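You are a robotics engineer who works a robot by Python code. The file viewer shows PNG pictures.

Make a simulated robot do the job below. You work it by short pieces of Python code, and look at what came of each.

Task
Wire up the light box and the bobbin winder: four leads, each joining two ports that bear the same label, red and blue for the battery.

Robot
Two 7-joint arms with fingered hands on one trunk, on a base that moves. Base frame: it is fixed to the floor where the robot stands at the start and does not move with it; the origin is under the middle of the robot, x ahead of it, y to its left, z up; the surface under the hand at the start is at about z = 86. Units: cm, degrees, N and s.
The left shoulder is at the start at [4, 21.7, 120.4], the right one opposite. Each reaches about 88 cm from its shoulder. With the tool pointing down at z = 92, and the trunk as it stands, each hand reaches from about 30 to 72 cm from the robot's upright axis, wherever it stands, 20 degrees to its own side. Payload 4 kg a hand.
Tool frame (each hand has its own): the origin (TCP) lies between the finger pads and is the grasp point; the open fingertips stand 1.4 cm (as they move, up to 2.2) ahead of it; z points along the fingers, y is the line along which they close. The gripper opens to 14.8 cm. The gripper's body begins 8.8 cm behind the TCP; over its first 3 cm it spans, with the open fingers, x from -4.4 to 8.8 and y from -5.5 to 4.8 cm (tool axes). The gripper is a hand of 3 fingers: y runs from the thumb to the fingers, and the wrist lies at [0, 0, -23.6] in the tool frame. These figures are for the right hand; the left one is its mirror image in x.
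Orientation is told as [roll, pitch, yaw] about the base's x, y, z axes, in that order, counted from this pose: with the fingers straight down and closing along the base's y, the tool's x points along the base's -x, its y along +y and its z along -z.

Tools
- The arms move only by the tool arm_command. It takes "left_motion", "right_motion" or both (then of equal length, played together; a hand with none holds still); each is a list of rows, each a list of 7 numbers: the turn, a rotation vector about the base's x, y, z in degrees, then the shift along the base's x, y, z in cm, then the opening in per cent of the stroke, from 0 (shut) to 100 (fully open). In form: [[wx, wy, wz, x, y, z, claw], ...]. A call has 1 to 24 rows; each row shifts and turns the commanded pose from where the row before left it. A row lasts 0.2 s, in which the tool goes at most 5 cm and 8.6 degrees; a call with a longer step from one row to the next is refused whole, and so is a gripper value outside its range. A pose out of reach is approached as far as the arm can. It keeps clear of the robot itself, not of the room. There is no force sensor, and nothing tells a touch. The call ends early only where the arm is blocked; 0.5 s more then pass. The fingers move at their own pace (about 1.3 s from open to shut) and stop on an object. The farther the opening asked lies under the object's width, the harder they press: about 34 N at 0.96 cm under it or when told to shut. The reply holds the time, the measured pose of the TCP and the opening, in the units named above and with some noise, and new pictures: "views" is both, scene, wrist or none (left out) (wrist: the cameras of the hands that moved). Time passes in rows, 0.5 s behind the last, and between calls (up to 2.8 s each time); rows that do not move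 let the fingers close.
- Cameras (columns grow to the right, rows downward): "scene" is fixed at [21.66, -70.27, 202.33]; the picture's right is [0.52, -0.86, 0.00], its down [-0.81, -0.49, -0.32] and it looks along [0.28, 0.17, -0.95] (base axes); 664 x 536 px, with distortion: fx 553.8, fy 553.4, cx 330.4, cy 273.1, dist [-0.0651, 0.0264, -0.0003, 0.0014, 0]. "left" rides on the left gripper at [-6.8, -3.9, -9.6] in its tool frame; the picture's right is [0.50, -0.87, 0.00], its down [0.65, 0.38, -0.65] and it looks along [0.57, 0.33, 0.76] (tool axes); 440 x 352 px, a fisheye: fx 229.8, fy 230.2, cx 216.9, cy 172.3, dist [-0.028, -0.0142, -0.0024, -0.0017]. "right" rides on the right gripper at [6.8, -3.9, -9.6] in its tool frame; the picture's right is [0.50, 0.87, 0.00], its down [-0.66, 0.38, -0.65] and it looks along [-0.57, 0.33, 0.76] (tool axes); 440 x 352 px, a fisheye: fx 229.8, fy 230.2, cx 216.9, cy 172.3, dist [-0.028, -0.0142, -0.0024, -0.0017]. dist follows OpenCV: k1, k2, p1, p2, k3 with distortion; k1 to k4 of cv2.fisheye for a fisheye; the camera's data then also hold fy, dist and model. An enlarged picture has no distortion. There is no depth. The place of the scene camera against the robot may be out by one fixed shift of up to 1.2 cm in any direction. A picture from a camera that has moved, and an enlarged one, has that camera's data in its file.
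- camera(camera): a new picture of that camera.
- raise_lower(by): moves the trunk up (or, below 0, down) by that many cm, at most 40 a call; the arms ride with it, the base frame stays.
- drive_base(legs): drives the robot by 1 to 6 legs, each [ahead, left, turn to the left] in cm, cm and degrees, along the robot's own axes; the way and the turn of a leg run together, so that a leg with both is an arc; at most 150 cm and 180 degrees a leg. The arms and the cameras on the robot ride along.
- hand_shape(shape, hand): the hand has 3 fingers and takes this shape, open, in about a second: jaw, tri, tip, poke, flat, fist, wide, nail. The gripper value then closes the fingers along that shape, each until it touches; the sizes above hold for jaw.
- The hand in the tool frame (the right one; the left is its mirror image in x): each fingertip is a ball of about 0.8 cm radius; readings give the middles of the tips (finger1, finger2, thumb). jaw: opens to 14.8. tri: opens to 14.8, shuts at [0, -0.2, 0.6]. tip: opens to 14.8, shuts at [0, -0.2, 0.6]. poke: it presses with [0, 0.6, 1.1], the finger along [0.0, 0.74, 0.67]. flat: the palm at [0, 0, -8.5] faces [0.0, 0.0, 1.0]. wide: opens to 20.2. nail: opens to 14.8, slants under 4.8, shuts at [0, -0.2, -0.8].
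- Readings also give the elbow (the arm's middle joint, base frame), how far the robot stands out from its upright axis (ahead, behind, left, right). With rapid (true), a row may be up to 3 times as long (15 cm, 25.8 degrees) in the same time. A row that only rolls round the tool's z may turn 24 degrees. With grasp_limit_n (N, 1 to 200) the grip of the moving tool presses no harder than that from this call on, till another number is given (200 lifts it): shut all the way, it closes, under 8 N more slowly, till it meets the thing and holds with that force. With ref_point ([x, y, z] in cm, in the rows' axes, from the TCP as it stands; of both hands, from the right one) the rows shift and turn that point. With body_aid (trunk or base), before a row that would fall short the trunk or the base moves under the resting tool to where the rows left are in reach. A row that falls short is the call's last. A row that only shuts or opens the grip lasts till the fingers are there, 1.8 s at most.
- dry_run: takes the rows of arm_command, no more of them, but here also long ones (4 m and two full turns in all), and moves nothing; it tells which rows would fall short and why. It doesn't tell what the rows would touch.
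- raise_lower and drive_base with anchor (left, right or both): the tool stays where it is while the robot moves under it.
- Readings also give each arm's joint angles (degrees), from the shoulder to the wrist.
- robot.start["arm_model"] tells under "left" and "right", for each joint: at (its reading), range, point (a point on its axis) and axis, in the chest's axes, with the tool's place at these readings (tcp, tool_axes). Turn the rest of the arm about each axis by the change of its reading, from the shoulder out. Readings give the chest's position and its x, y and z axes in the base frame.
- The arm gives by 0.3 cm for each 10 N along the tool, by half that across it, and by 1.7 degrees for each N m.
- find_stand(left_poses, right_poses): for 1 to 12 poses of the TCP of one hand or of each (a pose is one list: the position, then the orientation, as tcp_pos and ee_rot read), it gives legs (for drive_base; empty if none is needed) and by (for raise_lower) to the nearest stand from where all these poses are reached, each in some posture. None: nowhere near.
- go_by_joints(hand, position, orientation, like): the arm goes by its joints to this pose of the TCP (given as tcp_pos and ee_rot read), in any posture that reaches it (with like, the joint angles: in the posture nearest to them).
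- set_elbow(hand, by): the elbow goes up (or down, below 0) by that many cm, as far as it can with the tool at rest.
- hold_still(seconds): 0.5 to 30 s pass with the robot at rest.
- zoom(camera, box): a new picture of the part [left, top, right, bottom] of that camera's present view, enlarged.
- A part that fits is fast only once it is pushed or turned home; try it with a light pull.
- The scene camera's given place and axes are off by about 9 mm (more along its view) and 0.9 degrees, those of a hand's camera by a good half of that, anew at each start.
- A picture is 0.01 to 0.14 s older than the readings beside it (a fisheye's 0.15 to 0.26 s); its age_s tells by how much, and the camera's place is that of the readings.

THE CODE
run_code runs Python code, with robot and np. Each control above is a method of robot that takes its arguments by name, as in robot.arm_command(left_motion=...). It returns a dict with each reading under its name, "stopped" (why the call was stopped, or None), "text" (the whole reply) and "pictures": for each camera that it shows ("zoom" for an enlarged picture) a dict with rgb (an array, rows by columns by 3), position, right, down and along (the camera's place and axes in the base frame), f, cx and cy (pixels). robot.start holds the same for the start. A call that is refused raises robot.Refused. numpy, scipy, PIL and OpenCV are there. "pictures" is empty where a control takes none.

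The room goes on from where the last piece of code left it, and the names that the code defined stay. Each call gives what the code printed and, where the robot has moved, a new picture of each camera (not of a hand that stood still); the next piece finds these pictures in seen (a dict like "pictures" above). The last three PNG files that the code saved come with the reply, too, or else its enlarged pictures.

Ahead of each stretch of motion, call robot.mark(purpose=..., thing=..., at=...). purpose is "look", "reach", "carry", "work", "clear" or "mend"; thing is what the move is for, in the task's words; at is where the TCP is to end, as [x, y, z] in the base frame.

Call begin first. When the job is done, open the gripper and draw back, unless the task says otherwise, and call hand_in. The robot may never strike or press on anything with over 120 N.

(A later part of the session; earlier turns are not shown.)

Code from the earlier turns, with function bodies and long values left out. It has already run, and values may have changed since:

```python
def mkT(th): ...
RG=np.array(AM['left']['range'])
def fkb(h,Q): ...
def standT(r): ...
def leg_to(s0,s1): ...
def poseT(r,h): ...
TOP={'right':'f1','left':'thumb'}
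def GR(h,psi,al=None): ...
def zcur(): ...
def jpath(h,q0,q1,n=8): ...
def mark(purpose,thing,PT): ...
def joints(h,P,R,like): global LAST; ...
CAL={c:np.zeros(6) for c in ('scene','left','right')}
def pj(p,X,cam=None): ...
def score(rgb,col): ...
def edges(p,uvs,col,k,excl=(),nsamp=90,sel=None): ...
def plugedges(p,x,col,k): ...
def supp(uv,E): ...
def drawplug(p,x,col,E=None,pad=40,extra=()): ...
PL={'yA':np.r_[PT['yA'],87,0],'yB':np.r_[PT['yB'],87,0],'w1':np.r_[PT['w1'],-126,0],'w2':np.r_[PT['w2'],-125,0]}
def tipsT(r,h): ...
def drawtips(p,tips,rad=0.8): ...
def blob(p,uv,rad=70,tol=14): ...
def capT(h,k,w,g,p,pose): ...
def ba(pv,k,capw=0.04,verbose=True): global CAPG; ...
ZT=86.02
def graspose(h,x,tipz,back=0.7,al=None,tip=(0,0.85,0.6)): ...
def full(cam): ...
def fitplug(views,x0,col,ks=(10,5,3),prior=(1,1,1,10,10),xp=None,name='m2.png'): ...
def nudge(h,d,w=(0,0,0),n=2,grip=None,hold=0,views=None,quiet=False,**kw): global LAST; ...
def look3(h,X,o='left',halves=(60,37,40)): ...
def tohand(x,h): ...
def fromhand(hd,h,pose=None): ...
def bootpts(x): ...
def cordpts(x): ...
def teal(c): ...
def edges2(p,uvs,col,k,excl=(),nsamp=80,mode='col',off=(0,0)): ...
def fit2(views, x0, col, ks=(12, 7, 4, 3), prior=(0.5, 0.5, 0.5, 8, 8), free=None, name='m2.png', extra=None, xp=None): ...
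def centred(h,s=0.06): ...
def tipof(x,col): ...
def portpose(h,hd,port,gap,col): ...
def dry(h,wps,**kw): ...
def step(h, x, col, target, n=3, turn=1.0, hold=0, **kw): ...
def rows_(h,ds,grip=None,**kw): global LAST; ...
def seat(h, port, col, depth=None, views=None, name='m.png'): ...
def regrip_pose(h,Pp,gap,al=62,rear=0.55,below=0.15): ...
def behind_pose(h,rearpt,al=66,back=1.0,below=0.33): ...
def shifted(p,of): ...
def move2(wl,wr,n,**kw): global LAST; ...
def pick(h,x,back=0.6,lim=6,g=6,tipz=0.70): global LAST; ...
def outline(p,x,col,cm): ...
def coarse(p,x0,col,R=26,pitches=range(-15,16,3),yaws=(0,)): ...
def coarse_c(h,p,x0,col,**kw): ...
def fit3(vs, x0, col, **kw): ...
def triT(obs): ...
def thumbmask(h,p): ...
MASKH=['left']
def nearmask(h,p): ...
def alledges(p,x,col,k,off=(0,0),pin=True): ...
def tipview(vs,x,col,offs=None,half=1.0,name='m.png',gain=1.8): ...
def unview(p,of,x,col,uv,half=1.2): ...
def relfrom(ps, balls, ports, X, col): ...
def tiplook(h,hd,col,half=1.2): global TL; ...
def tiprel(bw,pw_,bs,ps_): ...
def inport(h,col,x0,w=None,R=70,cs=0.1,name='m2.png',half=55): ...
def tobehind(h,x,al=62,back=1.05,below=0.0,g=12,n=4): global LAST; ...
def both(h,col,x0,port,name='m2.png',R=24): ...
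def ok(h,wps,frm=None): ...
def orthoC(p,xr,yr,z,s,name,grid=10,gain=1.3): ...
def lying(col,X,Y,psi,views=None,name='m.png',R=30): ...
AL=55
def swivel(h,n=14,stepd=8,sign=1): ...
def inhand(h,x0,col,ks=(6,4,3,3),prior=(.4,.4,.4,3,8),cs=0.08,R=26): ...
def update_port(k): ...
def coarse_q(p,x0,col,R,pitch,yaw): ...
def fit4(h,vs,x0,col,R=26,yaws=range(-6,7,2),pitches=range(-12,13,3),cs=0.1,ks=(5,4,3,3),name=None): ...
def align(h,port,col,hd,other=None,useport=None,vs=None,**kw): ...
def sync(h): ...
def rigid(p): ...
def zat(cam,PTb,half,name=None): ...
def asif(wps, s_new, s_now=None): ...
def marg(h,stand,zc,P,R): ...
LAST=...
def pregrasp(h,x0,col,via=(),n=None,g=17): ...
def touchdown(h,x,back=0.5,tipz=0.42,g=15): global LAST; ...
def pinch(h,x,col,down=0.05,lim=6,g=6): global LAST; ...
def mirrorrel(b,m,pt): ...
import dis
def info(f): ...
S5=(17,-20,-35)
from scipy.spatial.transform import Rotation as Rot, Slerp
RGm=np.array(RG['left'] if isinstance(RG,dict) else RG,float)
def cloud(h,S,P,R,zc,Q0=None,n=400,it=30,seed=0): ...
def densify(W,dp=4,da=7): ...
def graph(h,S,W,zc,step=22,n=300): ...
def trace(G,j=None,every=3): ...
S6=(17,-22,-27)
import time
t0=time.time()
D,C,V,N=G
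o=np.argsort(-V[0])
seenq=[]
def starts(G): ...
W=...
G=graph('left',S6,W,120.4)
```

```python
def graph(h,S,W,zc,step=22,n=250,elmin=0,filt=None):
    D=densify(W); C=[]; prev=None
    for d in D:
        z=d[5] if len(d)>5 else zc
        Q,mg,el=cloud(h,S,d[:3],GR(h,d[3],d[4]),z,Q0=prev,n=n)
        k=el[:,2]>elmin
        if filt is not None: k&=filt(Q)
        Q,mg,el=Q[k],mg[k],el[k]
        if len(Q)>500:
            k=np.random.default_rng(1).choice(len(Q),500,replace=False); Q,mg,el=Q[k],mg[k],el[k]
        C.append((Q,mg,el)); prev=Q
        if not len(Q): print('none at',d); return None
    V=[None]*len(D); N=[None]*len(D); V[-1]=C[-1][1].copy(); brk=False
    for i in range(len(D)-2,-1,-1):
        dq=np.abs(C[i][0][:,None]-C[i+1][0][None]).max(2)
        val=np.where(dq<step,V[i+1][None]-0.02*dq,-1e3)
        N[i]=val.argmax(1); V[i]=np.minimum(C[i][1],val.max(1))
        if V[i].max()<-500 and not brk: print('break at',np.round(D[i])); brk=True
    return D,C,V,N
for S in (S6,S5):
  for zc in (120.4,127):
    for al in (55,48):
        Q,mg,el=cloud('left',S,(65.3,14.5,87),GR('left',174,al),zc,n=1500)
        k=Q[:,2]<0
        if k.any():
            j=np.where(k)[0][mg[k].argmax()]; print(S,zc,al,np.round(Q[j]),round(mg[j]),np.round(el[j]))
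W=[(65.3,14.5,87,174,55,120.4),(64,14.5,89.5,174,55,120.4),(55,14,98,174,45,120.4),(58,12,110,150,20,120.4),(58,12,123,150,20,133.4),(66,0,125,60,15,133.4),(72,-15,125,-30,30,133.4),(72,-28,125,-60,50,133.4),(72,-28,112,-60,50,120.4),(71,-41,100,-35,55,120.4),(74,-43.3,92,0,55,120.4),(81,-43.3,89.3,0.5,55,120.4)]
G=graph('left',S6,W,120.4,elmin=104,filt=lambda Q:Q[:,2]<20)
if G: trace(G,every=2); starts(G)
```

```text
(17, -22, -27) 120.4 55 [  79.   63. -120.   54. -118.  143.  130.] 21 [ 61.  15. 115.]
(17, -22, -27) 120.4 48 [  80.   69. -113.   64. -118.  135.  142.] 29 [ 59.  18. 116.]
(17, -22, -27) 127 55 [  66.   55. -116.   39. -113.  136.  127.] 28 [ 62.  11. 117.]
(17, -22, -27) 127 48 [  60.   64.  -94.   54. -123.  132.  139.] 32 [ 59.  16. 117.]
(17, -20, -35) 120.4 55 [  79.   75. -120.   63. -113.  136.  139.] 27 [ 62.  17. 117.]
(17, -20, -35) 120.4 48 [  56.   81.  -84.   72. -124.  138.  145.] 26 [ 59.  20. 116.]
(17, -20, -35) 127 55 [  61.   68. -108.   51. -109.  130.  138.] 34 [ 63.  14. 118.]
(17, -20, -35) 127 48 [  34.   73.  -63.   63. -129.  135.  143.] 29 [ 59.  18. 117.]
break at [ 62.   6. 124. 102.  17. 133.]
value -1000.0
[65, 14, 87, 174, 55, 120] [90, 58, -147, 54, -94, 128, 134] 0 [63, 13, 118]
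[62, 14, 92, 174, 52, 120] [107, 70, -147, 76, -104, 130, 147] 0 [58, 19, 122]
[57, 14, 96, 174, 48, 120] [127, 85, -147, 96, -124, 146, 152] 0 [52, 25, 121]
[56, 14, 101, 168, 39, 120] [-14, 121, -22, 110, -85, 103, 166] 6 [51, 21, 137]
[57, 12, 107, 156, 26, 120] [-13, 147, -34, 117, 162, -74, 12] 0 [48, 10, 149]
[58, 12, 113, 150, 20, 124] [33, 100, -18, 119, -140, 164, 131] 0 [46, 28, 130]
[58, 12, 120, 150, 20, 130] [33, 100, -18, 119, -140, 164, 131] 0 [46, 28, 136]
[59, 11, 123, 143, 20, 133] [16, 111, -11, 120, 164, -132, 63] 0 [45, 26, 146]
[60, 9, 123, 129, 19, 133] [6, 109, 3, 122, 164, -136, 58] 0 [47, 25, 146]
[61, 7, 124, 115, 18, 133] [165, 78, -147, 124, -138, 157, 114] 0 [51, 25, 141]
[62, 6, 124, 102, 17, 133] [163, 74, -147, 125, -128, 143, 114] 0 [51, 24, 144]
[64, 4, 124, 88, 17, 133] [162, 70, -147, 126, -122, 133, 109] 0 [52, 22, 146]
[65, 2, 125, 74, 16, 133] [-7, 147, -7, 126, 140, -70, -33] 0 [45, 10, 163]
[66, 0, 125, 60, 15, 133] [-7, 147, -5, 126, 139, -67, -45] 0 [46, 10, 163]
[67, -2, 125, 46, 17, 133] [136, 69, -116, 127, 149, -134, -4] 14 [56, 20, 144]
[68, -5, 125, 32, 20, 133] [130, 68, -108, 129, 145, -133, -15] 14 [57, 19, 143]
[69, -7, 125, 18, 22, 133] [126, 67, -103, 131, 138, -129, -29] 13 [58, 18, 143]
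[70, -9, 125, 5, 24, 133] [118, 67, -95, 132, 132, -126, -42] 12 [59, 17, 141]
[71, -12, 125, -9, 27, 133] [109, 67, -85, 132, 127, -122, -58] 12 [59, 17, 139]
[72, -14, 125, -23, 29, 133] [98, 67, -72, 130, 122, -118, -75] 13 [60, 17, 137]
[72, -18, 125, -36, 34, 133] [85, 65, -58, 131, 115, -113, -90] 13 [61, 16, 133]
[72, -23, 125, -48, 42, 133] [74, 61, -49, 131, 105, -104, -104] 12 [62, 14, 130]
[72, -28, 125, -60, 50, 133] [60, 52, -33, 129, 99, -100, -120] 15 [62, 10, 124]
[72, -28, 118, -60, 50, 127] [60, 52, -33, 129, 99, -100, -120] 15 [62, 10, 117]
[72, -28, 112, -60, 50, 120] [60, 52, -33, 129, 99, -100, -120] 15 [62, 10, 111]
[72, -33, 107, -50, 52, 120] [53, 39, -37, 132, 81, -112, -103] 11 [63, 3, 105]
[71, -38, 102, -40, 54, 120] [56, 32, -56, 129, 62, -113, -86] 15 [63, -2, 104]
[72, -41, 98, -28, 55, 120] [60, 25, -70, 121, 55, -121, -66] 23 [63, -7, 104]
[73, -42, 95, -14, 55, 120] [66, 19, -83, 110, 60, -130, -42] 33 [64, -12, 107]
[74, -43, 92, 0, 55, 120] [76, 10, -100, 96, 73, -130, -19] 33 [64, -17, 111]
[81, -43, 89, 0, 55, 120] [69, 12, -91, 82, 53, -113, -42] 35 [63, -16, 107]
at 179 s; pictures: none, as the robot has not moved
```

```python
for S in (S6,S5,(17,-14,-27),(17,-10,-35),(17,-5,-35),(17,-5,-20),(17,3,-30)):
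  for zc in (120.4,127,133):
    s=''
    for al in (55,50,45):
        Q,mg,el=cloud('left',S,(65.3,14.5,87),GR('left',174,al),zc,n=1200)
        k=(Q[:,2]<30)&(Q[:,5]<0)&(Q[:,4]>0)
        if k.any():
            j=np.where(k)[0][mg[k].argmax()]; s+=' | %d: %s m%d %s'%(al,np.round(Q[j]).astype(int).tolist(),mg[j],np.round(el[j]).astype(int).tolist())
    print(S,zc,s)
```

```text
(17, -22, -27) 120.4  | 45: [77, 72, -107, 68, 158, -133, 64] m5 [58, 19, 116]
(17, -22, -27) 127  | 55: [55, 57, -85, 39, 163, -153, 66] m1 [60, 13, 114] | 50: [51, 62, -77, 50, 155, -146, 66] m9 [59, 15, 115] | 45: [47, 65, -69, 59, 148, -141, 66] m15 [57, 18, 116]
(17, -22, -27) 133  | 50: [46, 51, -72, 31, 142, -140, 50] m21 [59, 11, 116] | 45: [40, 57, -61, 45, 137, -136, 56] m27 [57, 14, 117]
(17, -20, -35) 120.4  | 50: [75, 79, -110, 69, 163, -133, 64] m1 [60, 19, 117] | 45: [73, 83, -104, 75, 156, -128, 64] m7 [59, 21, 117]
(17, -20, -35) 127  | 55: [42, 68, -74, 51, 161, -146, 66] m3 [61, 15, 115] | 50: [35, 71, -63, 60, 154, -140, 66] m10 [60, 18, 116] | 45: [23, 74, -48, 67, 147, -135, 66] m16 [58, 20, 116]
(17, -20, -35) 133  | 55: [36, 56, -61, 32, 147, -147, 56] m16 [61, 11, 116] | 50: [28, 61, -49, 45, 142, -142, 60] m22 [59, 14, 116] | 45: [20, 64, -42, 55, 137, -135, 60] m26 [58, 17, 117]
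(17, -14, -27) 120.4  | 45: [79, 67, -107, 75, 160, -129, 73] m3 [60, 25, 116]
(17, -14, -27) 127  | 50: [57, 58, -84, 59, 158, -140, 74] m5 [60, 21, 115] | 45: [54, 62, -78, 66, 151, -135, 74] m12 [59, 23, 116]
(17, -14, -27) 133  | 55: [49, 43, -71, 29, 152, -152, 67] m11 [61, 14, 115] | 50: [45, 49, -66, 44, 146, -145, 70] m17 [59, 18, 116] | 45: [42, 54, -62, 55, 141, -137, 70] m23 [58, 20, 116]
(17, -10, -35) 120.4  | 45: [78, 76, -107, 83, 158, -123, 75] m5 [62, 27, 117]
(17, -10, -35) 127  | 55: [51, 63, -83, 61, 164, -139, 76] m0 [63, 22, 115] | 50: [47, 67, -76, 68, 157, -134, 76] m7 [62, 24, 116] | 45: [42, 70, -68, 75, 150, -129, 76] m14 [61, 26, 116]
(17, -10, -35) 133  | 55: [37, 53, -59, 46, 154, -149, 77] m10 [61, 19, 115] | 50: [32, 57, -52, 56, 147, -143, 77] m16 [60, 22, 115] | 45: [25, 59, -42, 65, 141, -139, 79] m23 [59, 24, 115]
(17, -5, -35) 120.4  | 45: [76, 71, -104, 84, 159, -121, 80] m5 [64, 30, 116]
(17, -5, -35) 127  | 50: [51, 63, -78, 70, 157, -132, 81] m6 [63, 27, 115] | 45: [47, 66, -72, 76, 151, -127, 82] m13 [62, 29, 116]
(17, -5, -35) 133  | 55: [41, 50, -63, 48, 156, -147, 81] m8 [62, 22, 115] | 50: [36, 53, -54, 58, 148, -143, 83] m15 [61, 24, 115] | 45: [32, 56, -51, 66, 142, -136, 82] m21 [60, 26, 115]
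(17, -5, -20) 120.4  | 45: [77, 48, -101, 70, 164, -133, 85] m0 [61, 28, 114]
(17, -5, -20) 127  | 50: [63, 40, -87, 53, 162, -145, 85] m1 [61, 24, 114] | 45: [62, 43, -83, 61, 154, -138, 85] m9 [60, 27, 114]
(17, -5, -20) 133  | 50: [55, 31, -73, 35, 148, -148, 77] m15 [59, 20, 115] | 45: [52, 36, -69, 49, 142, -142, 80] m21 [59, 23, 115]
(17, 3, -30) 120.4  | 45: [73, 55, -95, 79, 161, -126, 91] m2 [65, 33, 113]
(17, 3, -30) 127  | 50: [58, 47, -80, 63, 160, -137, 92] m4 [64, 29, 113] | 45: [57, 50, -78, 71, 153, -131, 91] m11 [63, 31, 114]
(17, 3, -30) 133  | 55: [48, 34, -62, 38, 157, -157, 93] m7 [62, 23, 113] | 50: [46, 39, -61, 50, 150, -147, 91] m14 [61, 26, 113] | 45: [43, 42, -57, 60, 143, -141, 92] m20 [61, 28, 113]
at 179 s; pictures: none, as the robot has not moved
```

```python
from scipy.optimize import least_squares
def chest(S,zc):
    Rb=mkT(S[2]); return Rb,np.array([S[0],S[1],0])+Rb@np.array([0.53,-0.43,zc])
def fkT(h,S,zc,Q):
    Rb,c=chest(S,zc); p,r,pts,ax=fkb(h,np.atleast_2d(Q))
    return p@Rb.T+c, Rb@r, pts@Rb.T+c
def psial(R):
    z=R[:,2]; x=R[:,0]
    al=np.degrees(np.arccos(-z[2])); ps=np.degrees(np.arctan2(z[1],z[0])); return ps,al,np.degrees(np.arcsin(x[2]))
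print(GR('left',0,55))
def opt(h,S,zc,Ps,R0,R1,q0,q1,wroll=20,mgn=25):
    N=len(Ps); Q=np.linspace(q0,q1,N)
    def res(v):
        Q=v.reshape(N,7); p,r,pts=fkT(h,S,zc,Q)
        m=np.minimum(Q-RGm[:,0],RGm[:,1]-Q)
        dr=np.degrees(Rot.from_matrix(r[1:]@r[:-1].transpose(0,2,1)).as_rotvec())
        return np.r_[(3*(p-Ps)).ravel(),0.3*np.diff(Q,axis=0).ravel(),0.5*dr.ravel(),(0.7*np.maximum(0,mgn-m)).ravel(),wroll*r[:,2,0],
              10*np.degrees(Rot.from_matrix(r[0]@R0.T).as_rotvec()),10*np.degrees(Rot.from_matrix(r[-1]@R1.T).as_rotvec())]
    s=least_squares(res,Q.ravel(),max_nfev=60)
    Q=s.x.reshape(N,7); p,r,pts=fkT(h,S,zc,Q)
    return Q,p,r,pts,s.cost
from scipy.interpolate import PchipInterpolator
def spath(W,N):
    W=np.array(W,float); s=np.r_[0,np.cumsum(np.linalg.norm(np.diff(W[:,:3],axis=0),axis=1))]
    return PchipInterpolator(s,W)(np.linspace(0,s[-1],N))
Ps=spath([(65.3,14.5,87),(62,14.5,95),(62,12,108),(68,2,124),(73,-27,125),(72,-32,116),(72,-42,101),(74,-43.3,92)],26)
for S in (S6,S5):
    Q,p,r,pts,c=opt('left',S,133,Ps,GR('left',174,52),GR('left',0,52),np.array([40,55,-60,35,145,-143,55.]),np.array([60,10,-90,75,50,-110,-40.]))
    print(S,c)
    for i in range(len(Q)): print(np.round(p[i]).astype(int).tolist(),np.round(psial(r[i])).astype(int).tolist(),np.round(Q[i]).astype(int).tolist(),int(np.minimum(Q[i]-RGm[:,0],RGm[:,1]-Q[i]).min()),np.round(pts[i,3]).astype(int).tolist())
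```

```text
[[ 0.    -0.574  0.819]
 [-1.    -0.     0.   ]
 [ 0.    -0.819 -0.574]]
(17, -22, -27) 530.3064834071964
[63, 14, 87] [174, 52, 0] [44, 55, -71, 40, 145, -141, 56] 18 [58, 13, 117]
[63, 15, 91] [168, 46, -1] [44, 66, -71, 64, 142, -134, 59] 22 [57, 18, 121]
[62, 15, 95] [164, 40, -2] [46, 75, -72, 82, 140, -129, 60] 23 [54, 22, 125]
[62, 14, 99] [161, 33, -3] [50, 83, -71, 95, 139, -126, 60] 24 [52, 24, 129]
[62, 13, 104] [159, 25, -3] [55, 89, -70, 106, 138, -124, 58] 25 [50, 26, 132]
[62, 12, 108] [158, 17, -4] [61, 94, -68, 114, 138, -122, 55] 25 [48, 28, 134]
[63, 11, 112] [165, 8, -3] [67, 98, -65, 119, 139, -120, 51] 24 [45, 29, 135]
[64, 9, 117] [-88, 4, -2] [74, 100, -62, 121, 141, -118, 45] 22 [44, 29, 135]
[66, 6, 120] [-53, 12, -1] [80, 99, -60, 121, 142, -117, 41] 22 [44, 29, 135]
[68, 4, 123] [-52, 18, 1] [86, 96, -61, 121, 142, -115, 38] 22 [46, 28, 134]
[69, 1, 124] [-55, 20, 2] [91, 92, -64, 120, 141, -114, 34] 22 [48, 27, 134]
[70, -3, 124] [-60, 21, 3] [94, 86, -67, 119, 141, -113, 32] 23 [52, 25, 135]
[71, -8, 124] [-66, 20, 3] [98, 78, -71, 117, 140, -113, 30] 23 [55, 22, 135]
[71, -13, 125] [-72, 18, 4] [100, 70, -76, 113, 140, -113, 27] 24 [59, 18, 137]
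[72, -18, 125] [-75, 16, 4] [103, 60, -80, 108, 140, -113, 23] 24 [62, 13, 138]
[73, -22, 125] [-75, 13, 5] [105, 52, -83, 103, 140, -114, 19] 24 [64, 8, 140]
[73, -26, 125] [-65, 9, 6] [106, 44, -87, 98, 140, -116, 14] 24 [65, 4, 141]
[73, -29, 124] [-33, 6, 6] [107, 38, -90, 95, 139, -117, 9] 25 [66, 0, 142]
[72, -31, 119] [19, 8, 5] [104, 32, -94, 95, 134, -117, 5] 29 [66, -4, 141]
[72, -33, 115] [32, 13, 4] [101, 27, -98, 95, 127, -116, 0] 36 [66, -8, 139]
[72, -35, 111] [30, 20, 3] [98, 20, -101, 93, 120, -115, -3] 43 [66, -12, 137]
[72, -38, 108] [24, 26, 3] [95, 14, -105, 91, 111, -113, -7] 37 [65, -15, 135]
[72, -41, 104] [18, 33, 3] [91, 10, -109, 89, 101, -111, -10] 32 [64, -18, 133]
[72, -42, 100] [12, 39, 2] [87, 6, -113, 88, 90, -109, -13] 29 [63, -20, 130]
[73, -43, 96] [6, 46, 1] [81, 4, -118, 86, 78, -106, -15] 27 [63, -21, 126]
[74, -43, 92] [0, 52, 0] [76, 3, -122, 82, 64, -103, -18] 24 [62, -21, 123]
(17, -20, -35) 552.2729473177203
[64, 14, 87] [174, 52, 0] [29, 63, -58, 49, 146, -137, 59] 18 [59, 15, 117]
[63, 15, 91] [167, 47, 0] [27, 73, -59, 70, 142, -128, 59] 21 [58, 19, 122]
[62, 15, 95] [162, 42, -1] [28, 83, -60, 87, 140, -122, 58] 23 [57, 22, 127]
[62, 14, 99] [159, 37, -2] [31, 90, -60, 98, 139, -118, 57] 24 [56, 24, 132]
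[62, 13, 104] [157, 30, -3] [35, 97, -59, 108, 139, -115, 54] 25 [54, 25, 136]
[62, 12, 108] [156, 23, -4] [39, 104, -57, 115, 139, -112, 51] 25 [51, 26, 139]
[63, 11, 112] [158, 15, -4] [44, 109, -54, 120, 140, -109, 46] 23 [49, 27, 141]
[64, 9, 117] [179, 5, -4] [50, 112, -49, 122, 141, -107, 40] 21 [46, 28, 142]
[66, 6, 120] [-69, 7, -2] [56, 112, -46, 123, 142, -106, 36] 21 [46, 29, 141]
[68, 4, 123] [-58, 14, -1] [63, 109, -45, 123, 143, -105, 32] 21 [46, 29, 140]
[69, 1, 124] [-62, 19, 0] [69, 105, -47, 122, 142, -106, 29] 21 [48, 28, 137]
[70, -3, 124] [-67, 23, 0] [75, 98, -50, 122, 142, -107, 28] 22 [52, 27, 136]
[71, -8, 124] [-73, 24, 1] [82, 90, -55, 121, 141, -108, 28] 23 [56, 24, 134]
[71, -13, 125] [-78, 24, 2] [87, 81, -60, 118, 140, -110, 27] 23 [60, 20, 134]
[72, -18, 125] [-83, 22, 3] [92, 72, -66, 114, 140, -112, 25] 24 [63, 15, 135]
[73, -22, 125] [-86, 20, 4] [96, 64, -71, 109, 140, -114, 22] 24 [66, 10, 136]
[73, -26, 125] [-86, 16, 5] [100, 56, -76, 104, 140, -116, 18] 24 [67, 6, 138]
[73, -29, 124] [-80, 10, 6] [101, 50, -81, 101, 139, -118, 13] 24 [68, 2, 139]
[72, -31, 119] [-43, 5, 5] [100, 44, -87, 100, 135, -118, 9] 29 [69, -2, 138]
[72, -33, 115] [19, 8, 4] [97, 38, -92, 99, 129, -117, 5] 35 [69, -6, 137]
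[72, -35, 111] [26, 15, 4] [95, 31, -96, 97, 121, -117, 1] 42 [69, -10, 136]
[72, -38, 108] [22, 22, 4] [93, 24, -101, 95, 113, -116, -3] 46 [68, -14, 134]
[72, -41, 104] [17, 30, 3] [90, 18, -105, 93, 103, -114, -6] 41 [67, -18, 132]
[72, -42, 100] [11, 37, 3] [86, 14, -111, 91, 92, -112, -9] 36 [66, -20, 130]
[73, -43, 96] [6, 45, 2] [81, 11, -116, 89, 80, -110, -11] 30 [65, -21, 126]
[74, -43, 92] [0, 52, 0] [76, 10, -122, 85, 67, -107, -13] 24 [63, -22, 123]
at 179 s; pictures: none, as the robot has not moved
```

```python
for S in ((17,-19,-30),(17,-16,-30),(17,-18,-27)):
  for zc in (130,133):
    s=''
    for al in (54,52,50):
        Q,mg,el=cloud('left',S,(65.7,14.4,87),GR('left',174,al),zc,n=1200)
        k=(Q[:,2]<30)&(Q[:,5]<0)&(Q[:,4]>0)
        if k.any():
            j=np.where(k)[0][mg[k].argmax()]; s+=' | %d: %s m%d %s'%(al,np.round(Q[j]).astype(int).tolist(),mg[j],np.round(el[j]).astype(int).tolist())
    print(S,zc,s)
  for h,k,P,ps in (('left','B24',(81.5,-43.3,89.3),0),('left','B12',(81.5,-50.3,89.3),0),('right','p80',(70,-27,87),80),('right','W24',(81.7,-59.7,89.3),0),('right','L12',(80,-33.2,89.3),0)):
    print('    ',h,k,[marg(h,S,zc,np.array(P,float),GR(h,ps,54)) for zc in (115,121,131)])
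print(graspose('left',PL['b1'],0.42,al=52), AL, TOP)
dis.dis(pregrasp)
```

```text
52, -146, 73] m12 [60, 18, 115]
(17, -16, -30) 133  | 54: [44, 49, -66, 33, 149, -150, 64] m14 [61, 13, 115] | 52: [43, 52, -65, 39, 147, -146, 65] m16 [60, 15, 116] | 50: [40, 53, -61, 44, 145, -144, 67] m19 [60, 16, 116]
     left B24 [(31, [79, 8, -95, 74, 64, -111, -42], [63, -16, 108]), (29, [71, 6, -93, 69, 54, -106, -45], [62, -16, 109]), (24, [60, 1, -90, 52, 36, -90, -51], [57, -18, 113])]
     left B12 [(17, [77, -6, -90, 50, 56, -101, -55], [58, -23, 107]), (14, [71, -9, -89, 42, 47, -92, -58], [56, -24, 109]), None]
     right p80 [(27, [75, 4, -90, 57, -67, 67, -95], [41, -54, 106]), (24, [71, 1, -94, 49, -62, 66, -104], [41, -52, 109]), None]
     right W24 [(42, [81, 19, -97, 60, -122, 30, 20], [36, -62, 109]), (39, [72, 16, -90, 53, -123, 27, 13], [36, -60, 110]), (23, [55, 1, -39, 25, -126, 29, -43], [38, -51, 112])]
     right L12 [(25, [74, 2, -90, 82, 45, -67, -95], [41, -53, 105]), (23, [66, 0, -89, 76, 36, -62, -98], [40, -51, 107]), (20, [56, -3, -89, 61, 22, -48, -102], [38, -48, 111])]
(17, -18, -27) 130  | 54: [49, 51, -72, 37, 156, -156, 71] m7 [60, 14, 114] | 52: [48, 53, -69, 42, 154, -152, 71] m10 [60, 15, 115] | 50: [46, 55, -67, 47, 151, -149, 71] m13 [59, 17, 115]
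(17, -18, -27) 133  | 54: [50, 42, -75, 19, 147, -147, 53] m16 [61, 9, 115] | 52: [48, 47, -71, 30, 146, -146, 58] m18 [60, 12, 116] | 50: [46, 50, -68, 37, 144, -143, 61] m20 [59, 14, 116]
     left B24 [(30, [79, 7, -95, 76, 63, -111, -43], [63, -16, 108]), (28, [71, 5, -93, 70, 53, -105, -46], [61, -16, 109]), (23, [60, 0, -90, 54, 35, -90, -52], [57, -18, 113])]
     left B12 [(17, [77, -6, -90, 54, 56, -102, -55], [58, -23, 107]), (14, [70, -9, -90, 45, 46, -93, -57], [56, -24, 109]), None]
     right p80 [(30, [76, 7, -92, 63, -66, 61, -89], [42, -57, 106]), (28, [71, 5, -96, 55, -60, 60, -98], [42, -55, 109]), (17, [60, -6, -90, 27, -65, 71, -120], [42, -47, 113])]
     right W24 [(43, [84, 23, -103, 67, 63, -30, -129], [36, -65, 111]), (43, [78, 20, -103, 61, 56, -24, -128], [37, -64, 113]), (36, [63, 13, -89, 41, -122, 15, 12], [37, -59, 115])]
     right L12 [(26, [74, 3, -90, 85, 45, -71, -90], [43, -54, 105]), (25, [68, 2, -91, 79, 36, -65, -92], [42, -53, 107]), (21, [56, -2, -90, 64, 21, -52, -96], [40, -49, 111])]
(array([65.663, 14.393,  1.459]), array([[ 0.1  ,  0.613, -0.784],
       [ 0.995, -0.062,  0.079],
       [ 0.   , -0.788, -0.616]])) 55 {'right': 'thumb', 'left': 'thumb'}
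  2           RESUME                   0

  3           LOAD_GLOBAL              1 (graspose + NULL)
              LOAD_FAST_LOAD_FAST      1 (h, x0)
              LOAD_GLOBAL              2 (ZT)
              LOAD_CONST               1 (2.3)
              BINARY_OP                0 (+)
              LOAD_CONST               2 (0.5)
              LOAD_CONST               3 (('back',))
              CALL_KW                  4
              UNPACK_SEQUENCE          2
              STORE_FAST_STORE_FAST  103 (P, R)
              LOAD_GLOBAL              5 (list + NULL)
              LOAD_FAST                3 (via)
              CALL                     1
              LOAD_FAST                6 (P)
              BUILD_LIST               0
              LOAD_CONST               4 ((0, 0, 2.5))
              LIST_EXTEND              1
              BINARY_OP                0 (+)
              LOAD_GLOBAL              7 (axisof + NULL)
              LOAD_FAST                1 (x0)
              CALL                     1
              LOAD_CONST               5 (0.8)
              BINARY_OP                5 (*)
              BINARY_OP               10 (-)
              LOAD_FAST_LOAD_FAST    117 (R, g)
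              BUILD_TUPLE              3
              LOAD_FAST_LOAD_FAST    103 (P, R)
              LOAD_FAST                5 (g)
              BUILD_TUPLE              3
              BUILD_LIST               2
              BINARY_OP                0 (+)
              STORE_FAST               8 (w_)

  4           LOAD_GLOBAL              9 (dry + NULL)
              LOAD_FAST_LOAD_FAST      8 (h, w_)
              CALL                     2
              TO_BOOL
              POP_JUMP_IF_TRUE         1 (to L1)
              RETURN_CONST             0 (None)

  5   L1:     LOAD_GLOBAL             11 (move + NULL)
              LOAD_FAST_LOAD_FAST      8 (h, w_)
              LOAD_FAST                4 (n)
              LOAD_CONST               6 (('n',))
              CALL_KW                  3
              POP_TOP
              LOAD_FAST                0 (h)
              LOAD_GLOBAL             12 (MASKH)
              LOAD_CONST               7 (0)
              STORE_SUBSCR
              LOAD_GLOBAL             15 (zat + NULL)
              LOAD_FAST_LOAD_FAST      1 (h, x0)
              LOAD_CONST               0 (None)
              LOAD_CONST               8 (3)
              BINARY_SLICE
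              LOAD_CONST               9 (62)
              CALL                     3
              STORE_FAST               9 (a)

  6           LOAD_GLOBAL             17 (coarse + NULL)
              LOAD_FAST_LOAD_FAST    145 (a, x0)
              LOAD_FAST                2 (col)
              LOAD_CONST              10 (30)
              LOAD_CONST              11 ((0,))
              LOAD_CONST              12 ((-2, 0, 2))
              LOAD_CONST              13 (('R', 'pitches', 'yaws'))
              CALL_KW                  6
              UNPACK_SEQUENCE          2
              STORE_FAST_STORE_FAST  171 (y, _)
              LOAD_GLOBAL             19 (hit + NULL)
              LOAD_FAST                9 (a)
              LOAD_GLOBAL             21 (pj + NULL)
              LOAD_FAST_LOAD_FAST    154 (a, y)
              LOAD_CONST               0 (None)
              LOAD_CONST               8 (3)
              BINARY_SLICE
              CALL                     2
              LOAD_CONST               7 (0)
              BINARY_SUBSCR
              LOAD_CONST              14 (2)
              LOAD_GLOBAL              2 (ZT)
              LOAD_CONST              15 (0.6)
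              BINARY_OP                0 (+)
              CALL                     4
              LOAD_FAST               10 (y)
              LOAD_CONST               0 (None)
              LOAD_CONST               8 (3)
              STORE_SLICE

  7           LOAD_GLOBAL             23 (fit2 + NULL)
              LOAD_FAST                9 (a)
              BUILD_LIST               1
              LOAD_FAST_LOAD_FAST    162 (y, col)
              LOAD_CONST              16 ((6, 4, 3))
              LOAD_CONST              17 ((0.5, 0.5, 0.12, 3, 0.5))
              LOAD_CONST              18 ('m.png')
              LOAD_CONST              19 (('ks', 'prior', 'name'))
              CALL_KW                  6
              STORE_FAST              12 (x)
              LOAD_GLOBAL             25 (print + NULL)
              LOAD_CONST              20 ('tips-plug')
              LOAD_GLOBAL             27 (tipsT + NULL)
              LOAD_GLOBAL             28 (LAST)
              LOAD_FAST                0 (h)
              CALL                     2
              LOAD_FAST               12 (x)
              LOAD_CONST               0 (None)
              LOAD_CONST               8 (3)
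              BINARY_SLICE
              BINARY_OP               10 (-)
              LOAD_GLOBAL             31 (mkT + NULL)
              LOAD_FAST               12 (x)
              LOAD_CONST               8 (3)
              BINARY_SUBSCR
              CALL                     1
              BINARY_OP                4 (@)
              LOAD_ATTR               33 (round + NULL|self)
              LOAD_CONST              14 (2)
              CALL                     1
              LOAD_ATTR               35 (tolist + NULL|self)
              CALL                     0
              CALL                     2
              POP_TOP
              LOAD_FAST               12 (x)
              RETURN_VALUE
at 179 s; pictures: none, as the robot has not moved
```

```python
S7=np.array([16.6,-20.0,-31.0])
s0=standT(LAST); sm=np.array([17.0,-29.5,-13.0])
l1=leg_to(s0,sm); l2=leg_to(sm,S7); print(l1,l2)
mark('reach','blue lead',np.array([65.6,14.4,87.3]))
LAST=robot.drive_base(legs=[l1,l2]); print(LAST['stopped'],standT(LAST))
LAST=robot.raise_lower(by=12.7); print(LAST['stopped'],zcur(),standT(LAST))
print(poseT(LAST,'left')[0],poseT(LAST,'right')[0],LAST['left_joint angles'])
```

```text
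[-0.915232010347303, 3.437770678933557, -19.0] [-3.9458428003461883, 8.69411300495185, -18.0]
None [ 16.39  -20.481 -30.7  ]
None 133.07 [ 16.381 -20.485 -30.7  ]
[ 69.859  12.973 118.27 ] [ 44.476 -62.261 113.53 ] [154.8, 128.3, -104.1, 107.6, 144.1, -125.4, -172.4]
at 184 s; pictures: scene, right, left
```

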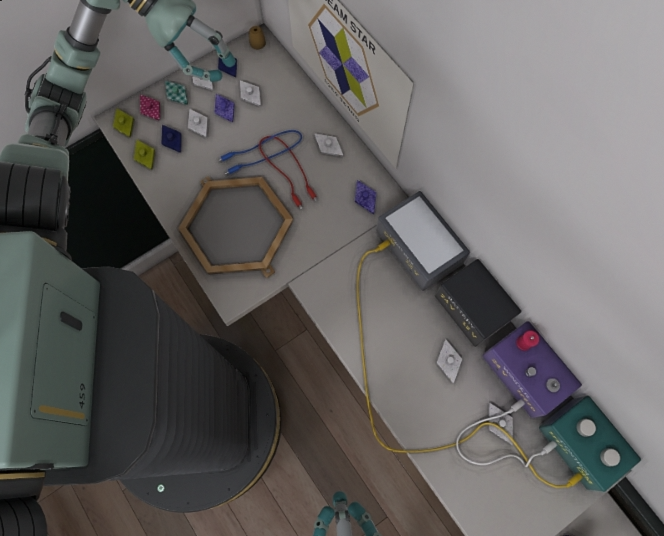

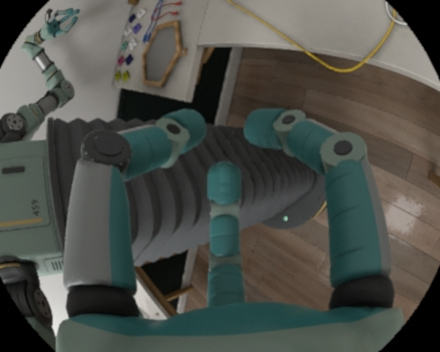

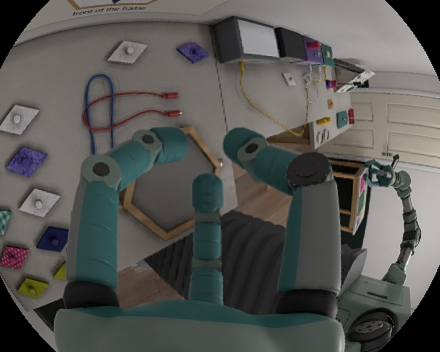

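```python
print({k:np.round(v,3) if not isinstance(v,dict) else v for k,v in CAL.items()})
MASKH[0]=None
AL=52
xb=lying('b',65.0,14.46,174.2)
print(xb)
S=standT(LAST)
for P,al in (((65.7,14.4,86.8),52),((65.6,14.4,88.6),52),((66.3,14.3,91.2),52),((66.5,14.3,93),48),((66.5,14.3,95),45)):
    Q,mg,el=cloud('left',S,P,GR('left',174.2,al),zcur(),n=1500)
    k=(Q[:,2]<30)&(Q[:,5]<0)&(Q[:,4]>0)
    j=np.where(k)[0][mg[k].argmax()]; print(P,al,np.round(Q[j]).astype(int).tolist(),round(mg[j]),np.round(el[j]))
qh=Q[j]
jpath('left',np.array(LAST['left_joint angles']),qh,n=10)
```

```text
{'scene': array([ 0.16 , -0.64 ,  1.722, -0.673, -0.87 , -0.616]), 'left': array([ 0.646, -0.259, -0.751,  0.007, -0.35 ,  0.111]), 'right': array([-0.647,  0.439,  0.416, -0.51 ,  0.599,  0.102])}
coarse 267 [ 65.    14.46  86.62 174.2    0.  ] 0 0
plug [ 65.012  14.479  86.62  174.256  -0.033] sd [0.019 0.02  0.03  0.423 0.497] offs [ 0. -0.] [[86, 34, 20]]
[ 65.012  14.479  86.62  174.256  -0.033]
(65.7, 14.4, 86.8) 52 [45, 50, -70, 23, 143, -143, 49] 21 [ 60.   9. 116.]
(65.6, 14.4, 88.6) 52 [43, 55, -67, 34, 148, -146, 58] 16 [ 60.  12. 117.]
(66.3, 14.3, 91.2) 52 [45, 58, -66, 39, 154, -153, 67] 10 [ 60.  13. 119.]
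(66.5, 14.3, 93) 48 [45, 64, -67, 51, 153, -146, 67] 11 [ 59.  16. 121.]
(66.5, 14.3, 95) 45 [49, 69, -73, 60, 152, -140, 67] 12 [ 58.  18. 124.]
[ 69.  13. 118.] [ 60.  28. 133.] [ 40.  26. 114.]
[ 69.  16. 118.] [ 61.  29. 136.] [ 39.  29. 119.]
[ 69.  18. 118.] [ 64.  29. 138.] [ 40.  30. 123.]
[ 70.  20. 118.] [ 67.  28. 139.] [ 42.  30. 127.]
[ 71.  20. 117.] [ 70.  27. 140.] [ 44.  30. 130.]
[ 72.  20. 116.] [ 74.  24. 139.] [ 47.  29. 133.]
[ 73.  19. 113.] [ 78.  22. 136.] [ 51.  27. 133.]
[ 73.  18. 110.] [ 81.  19. 132.] [ 54.  25. 133.]
[ 72.  16. 106.] [ 83.  16. 126.] [ 56.  22. 131.]
[ 70.  15. 100.] [ 84.  14. 120.] [ 58.  20. 128.]
[67. 14. 95.] [ 83.  13. 112.] [ 58.  18. 124.]
at 184 s; pictures: m.png
```

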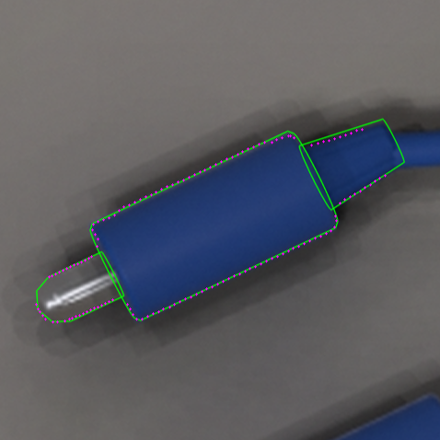

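```python
import cv2
Kf=np.array([[229.8,0,216.9],[0,230.2,172.3],[0,0,1]]); Df=np.array([-0.028,-0.0142,-0.0024,-0.0017])
cr=np.array([[0.5,0.87,0],[-0.66,0.38,-0.65],[-0.57,0.33,0.76]]); cp=np.array([6.8,-3.9,-9.6])
nrm=np.array([np.sin(np.radians(30)),-np.cos(np.radians(30)),0]); rad=np.array([np.cos(np.radians(30)),np.sin(np.radians(30)),0])
J=[]
for nm,px,off in (('tip',(262,127),0),('dip',(289,119),0.85),('pip',(342,148),0.95),('mcp',(360,297),0)):
    u=cv2.fisheye.undistortPoints(np.array([[px]],float),Kf,Df)[0,0]; d=cr.T@np.r_[u,1]
    t=(off-cp@nrm)/(d@nrm); p=cp+t*d; print(nm,'radial %.2f z %.2f'%(p@rad,p[2])); J.append((p@rad,p[2]))
for al in (55,52):
    R=GR('left',0,al)
    for r_,z_ in J:
        v=R@(r_*rad+np.array([0,0,z_]))-R@(J[0][0]*rad+np.array([0,0,J[0][1]])); print(al,np.round(v,2),'lateral',round(r_*0.866,2))
p,r,pts=fkT('left',S,zcur(),np.array([45,50,-70,23,143,-143,49.])); print(np.round(pts[0],1))
```

```text
tip radial 2.98 z 1.61
dip radial 4.49 z -0.15
pip radial 5.77 z -3.51
mcp radial 4.54 z -8.36
55 [0. 0. 0.] lateral 2.58
55 [-1.87 -1.3   0.39] lateral 3.89
55 [-5.   -2.41  1.8 ] lateral 4.99
55 [-8.61 -1.35  5.08] lateral 3.93
52 [0. 0. 0.] lateral 2.58
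52 [-1.85 -1.3   0.49] lateral 3.89
52 [-4.9  -2.41  2.06] lateral 4.99
52 [-8.33 -1.35  5.52] lateral 3.93
[[ 27.3 -10.1 133.1]
 [ 30.9  -4.1 133.1]
 [ 39.5   0.6 128.1]
 [ 60.5   8.7 115.7]
 [ 68.   12.1 111.3]
 [ 84.2  12.8 101.4]
 [ 79.8  13.3  98.1]]
at 184 s; pictures: none, as the robot has not moved
```

```python
mark('reach','blue lead, first plug',np.array([65.7,14.4,87.0]))
joints('left',np.array([66.5,14.3,95.]),GR('left',174.2,45),qh)
Pg,Rg=graspose('left',xb,ZT+0.42,back=0.5)
Pp_,_=graspose('left',xb,ZT+2.3,back=0.5)
print(Pg,Pp_,zcur(),LAST['stands out'])
carry=[(np.array([64.5,14.5,91]),GR('left',172,47),6),(np.array([62,14.5,99]),GR('left',164,33),6),(np.array([62,12,108]),GR('left',155,17),6),(np.array([66,6,119]),GR('left',125,-8),6),(np.array([71,-10,122]),GR('left',85,-12),6),(np.array([73,-26,122]),GR('left',45,0),6),(np.array([72,-35,110]),GR('left',25,20),6),(np.array([72,-42,100]),GR('left',10,40),6),(np.array([75,-43.3,92]),GR('left',0,52),6),(np.array([82,-43.3,89.3]),GR('left',0,52),6)]
print(ok('left',[(Pp_,Rg,17),(Pg,Rg,17)]))
print(ok('left',[(Pp_,Rg,17),(Pg,Rg,17)]+carry))
```

```text
t 189.8 stopped None left tcp [66.8, -13.56, 95.01] T [66.642 14.317 95.01 ] rot [-45.2, 0.0, -119.4] w 2.54
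   tips [[-1.72, 0.95, 0.63], [1.83, 1.02, 0.54], [-0.09, -1.98, 0.58]] q [50.5, 71.0, -75.9, 63.3, 152.5, -136.3, 66.1] elbow [ 58.69   19.104 124.32 ]
   err [0.142 0.017 0.01 ] [0.02  0.199 0.   ]
[65.459 14.434 87.479] [65.459 14.434 89.359] 133.04 [55.4, 27.6, 68.6, 59.9]
every row is in reach
every row is in reach
at 190 s; pictures: scene, left
```

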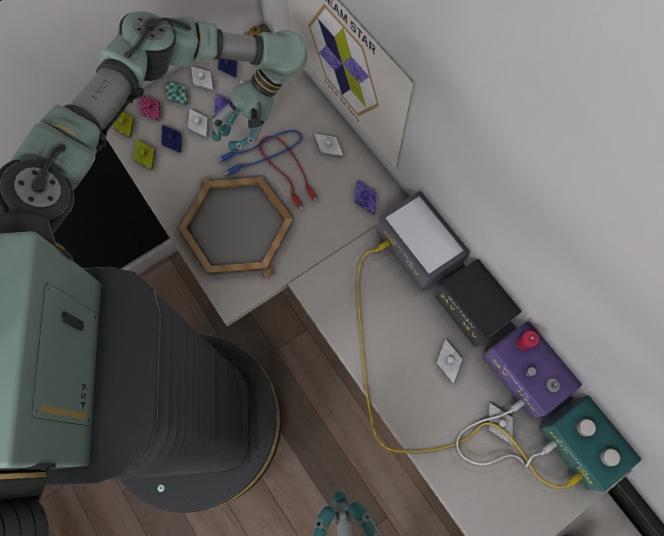

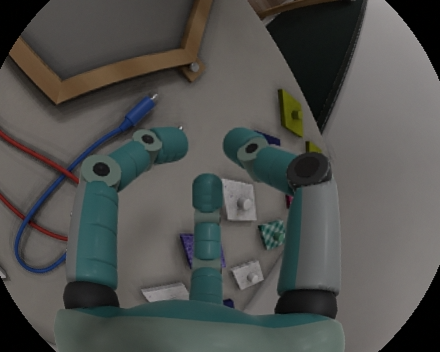

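```python
x=pregrasp('left',xb,'b',n=5)
print(x, LAST['stands out'])
```

```text
2 every row is in reach
t 191.3 stopped None left tcp [65.64, -13.02, 89.37] T [65.363 14.348 89.37 ] rot [-51.8, 0.1, -119.0] w 2.54
   tips [[-1.72, 0.95, 0.63], [1.83, 1.02, 0.54], [-0.09, -1.98, 0.58]] q [46.0, 60.3, -77.2, 44.9, 152.2, -138.6, 58.4] elbow [ 59.886  14.618 119.24 ]
   err [-0.096 -0.087  0.011] [ 0.08  -0.209  0.344]
coarse 135 [ 65.178  14.731  86.712 174.256  -0.033] 6 14
plug [ 65.059  14.893  86.51  174.153  -0.149] sd [0.043 0.056 0.089 0.458 0.485] offs [-0.  0.] [[60, 29, 18]]
tips-plug [[-0.46, 2.23, 1.72], [-0.55, -1.32, 1.73], [1.32, 0.62, 4.06]]
[ 65.059  14.893  86.51  174.153  -0.149] [55.4, 27.6, 68.9, 59.9]
at 191 s; pictures: scene, left, m.png
```

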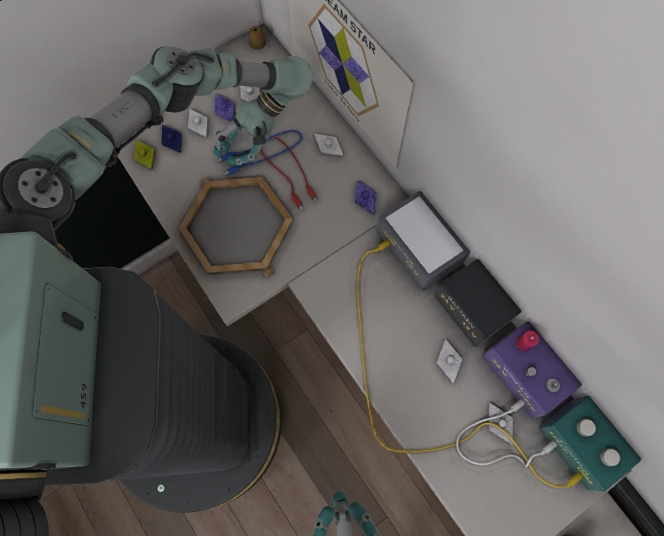

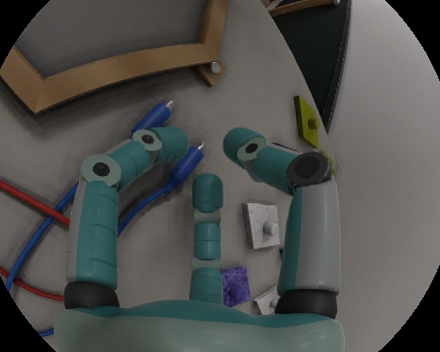

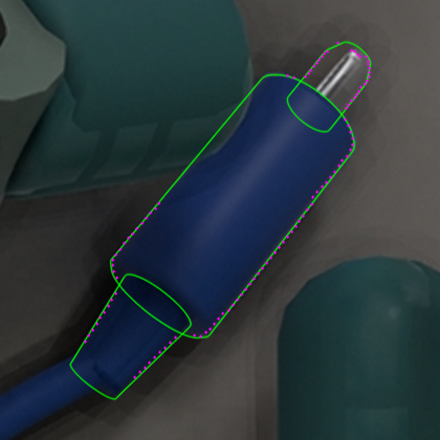

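```python
from PIL import Image, ImageDraw
def tipscheck(h,Pc,half=26,name='m.png',extra=None):
    z=zat('scene',np.array(Pc,float),half)
    im=Image.fromarray(z['rgb']); d=ImageDraw.Draw(im)
    for t in tipsT(LAST,h):
        u=pj(z,t)[0]; r=np.linalg.norm(pj(z,t+np.array([0.8,0,0]))[0]-u)
        d.ellipse([u[0]-r,u[1]-r,u[0]+r,u[1]+r],outline=(255,0,0))
    if extra is not None:
        for t in extra:
            u=pj(z,np.array(t,float))[0]; d.ellipse([u[0]-2,u[1]-2,u[0]+2,u[1]+2],outline=(0,255,0))
    u=pj(z,np.array(Pc,float))[0]; print('px per cm X',pj(z,np.array(Pc,float)+[1,0,0])[0]-u,'Y',pj(z,np.array(Pc,float)+[0,1,0])[0]-u,'Z',pj(z,np.array(Pc,float)+[0,0,1])[0]-u)
    im.resize((im.width*2,im.height*2),Image.LANCZOS).save(name)
tipscheck('left',[65.5,14.4,88],extra=[xb[:3],x[:3]])
```

```text
px per cm X [ 37.427 -21.955] Y [-22.483 -31.649] Z [ -8.333 -22.88 ]
at 191 s; pictures: m.png
```

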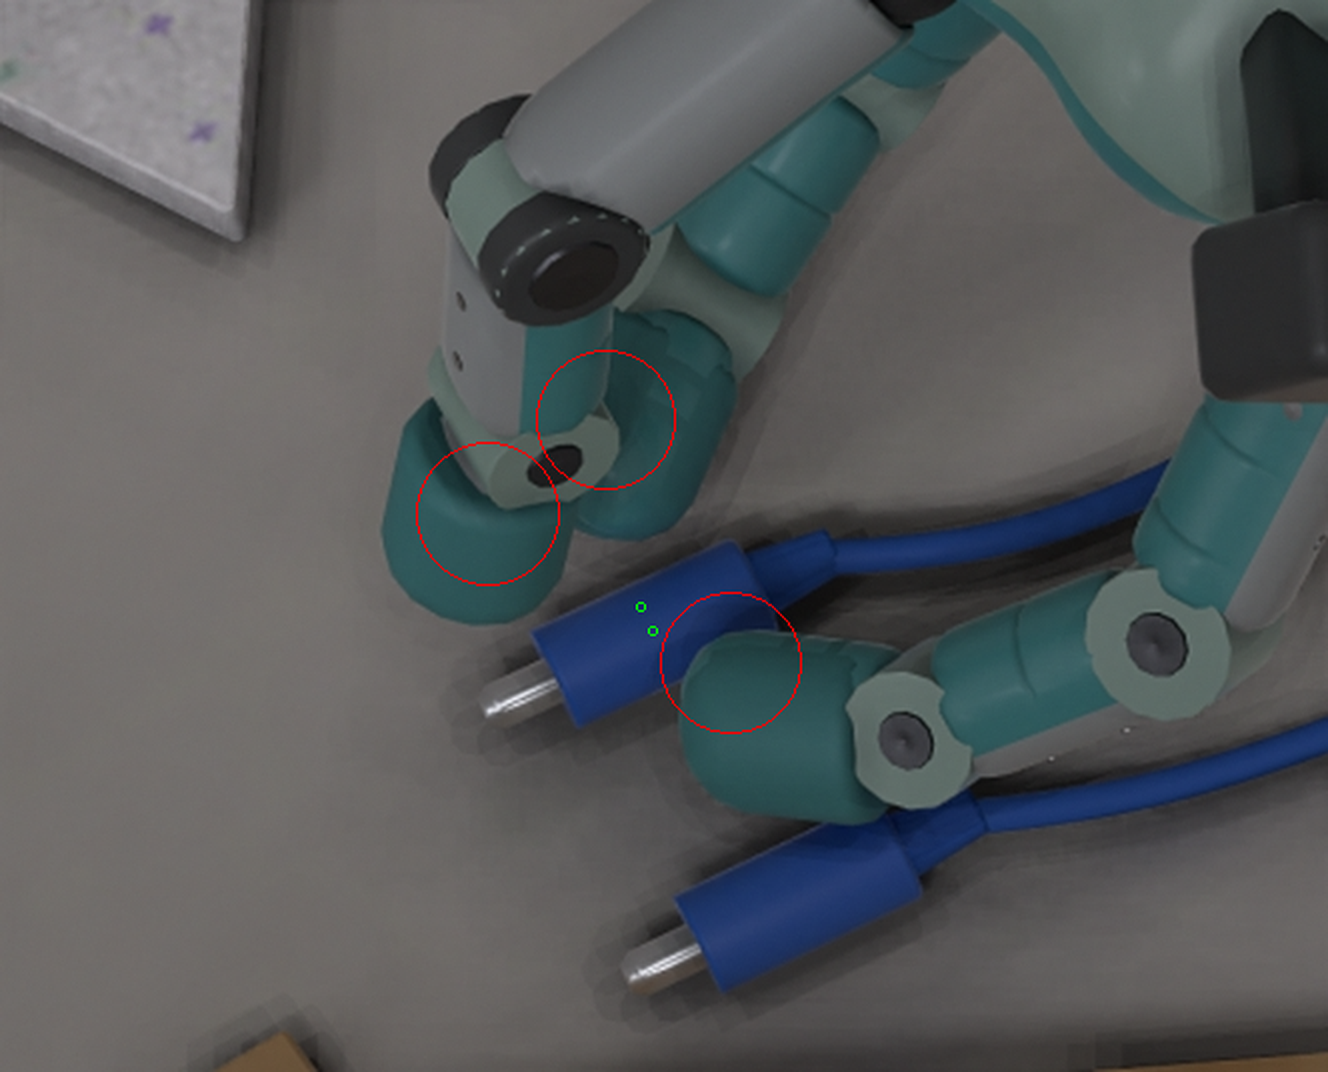

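```python
dfl=touchdown('left',x)
print(dfl)
tipscheck('left',[65.5,14.4,87.5],extra=[xb[:3]])
```

```text
t 192.6 stopped None left tcp [65.98, -12.66, 87.56] T [65.53  14.814 87.56 ] rot [-51.7, 0.1, -119.6] w 2.32
   tips [[-1.51, 0.61, 0.4], [1.44, 0.56, 0.38], [-0.02, -1.95, 0.56]] q [45.0, 56.2, -75.9, 36.1, 148.6, -138.1, 52.4] elbow [ 60.366  12.471 117.58 ]
aim [65.537 14.844 87.33 ]
[[65.436 13.307 86.831]
 [65.729 16.242 86.888]
 [63.889 14.964 88.743]]
give of the low tips [0.345 0.395]
[0.345 0.395]
px per cm X [ 37.284 -21.889] Y [-22.408 -31.555] Z [ -8.271 -22.711]
at 193 s; pictures: scene, left, m.png
```

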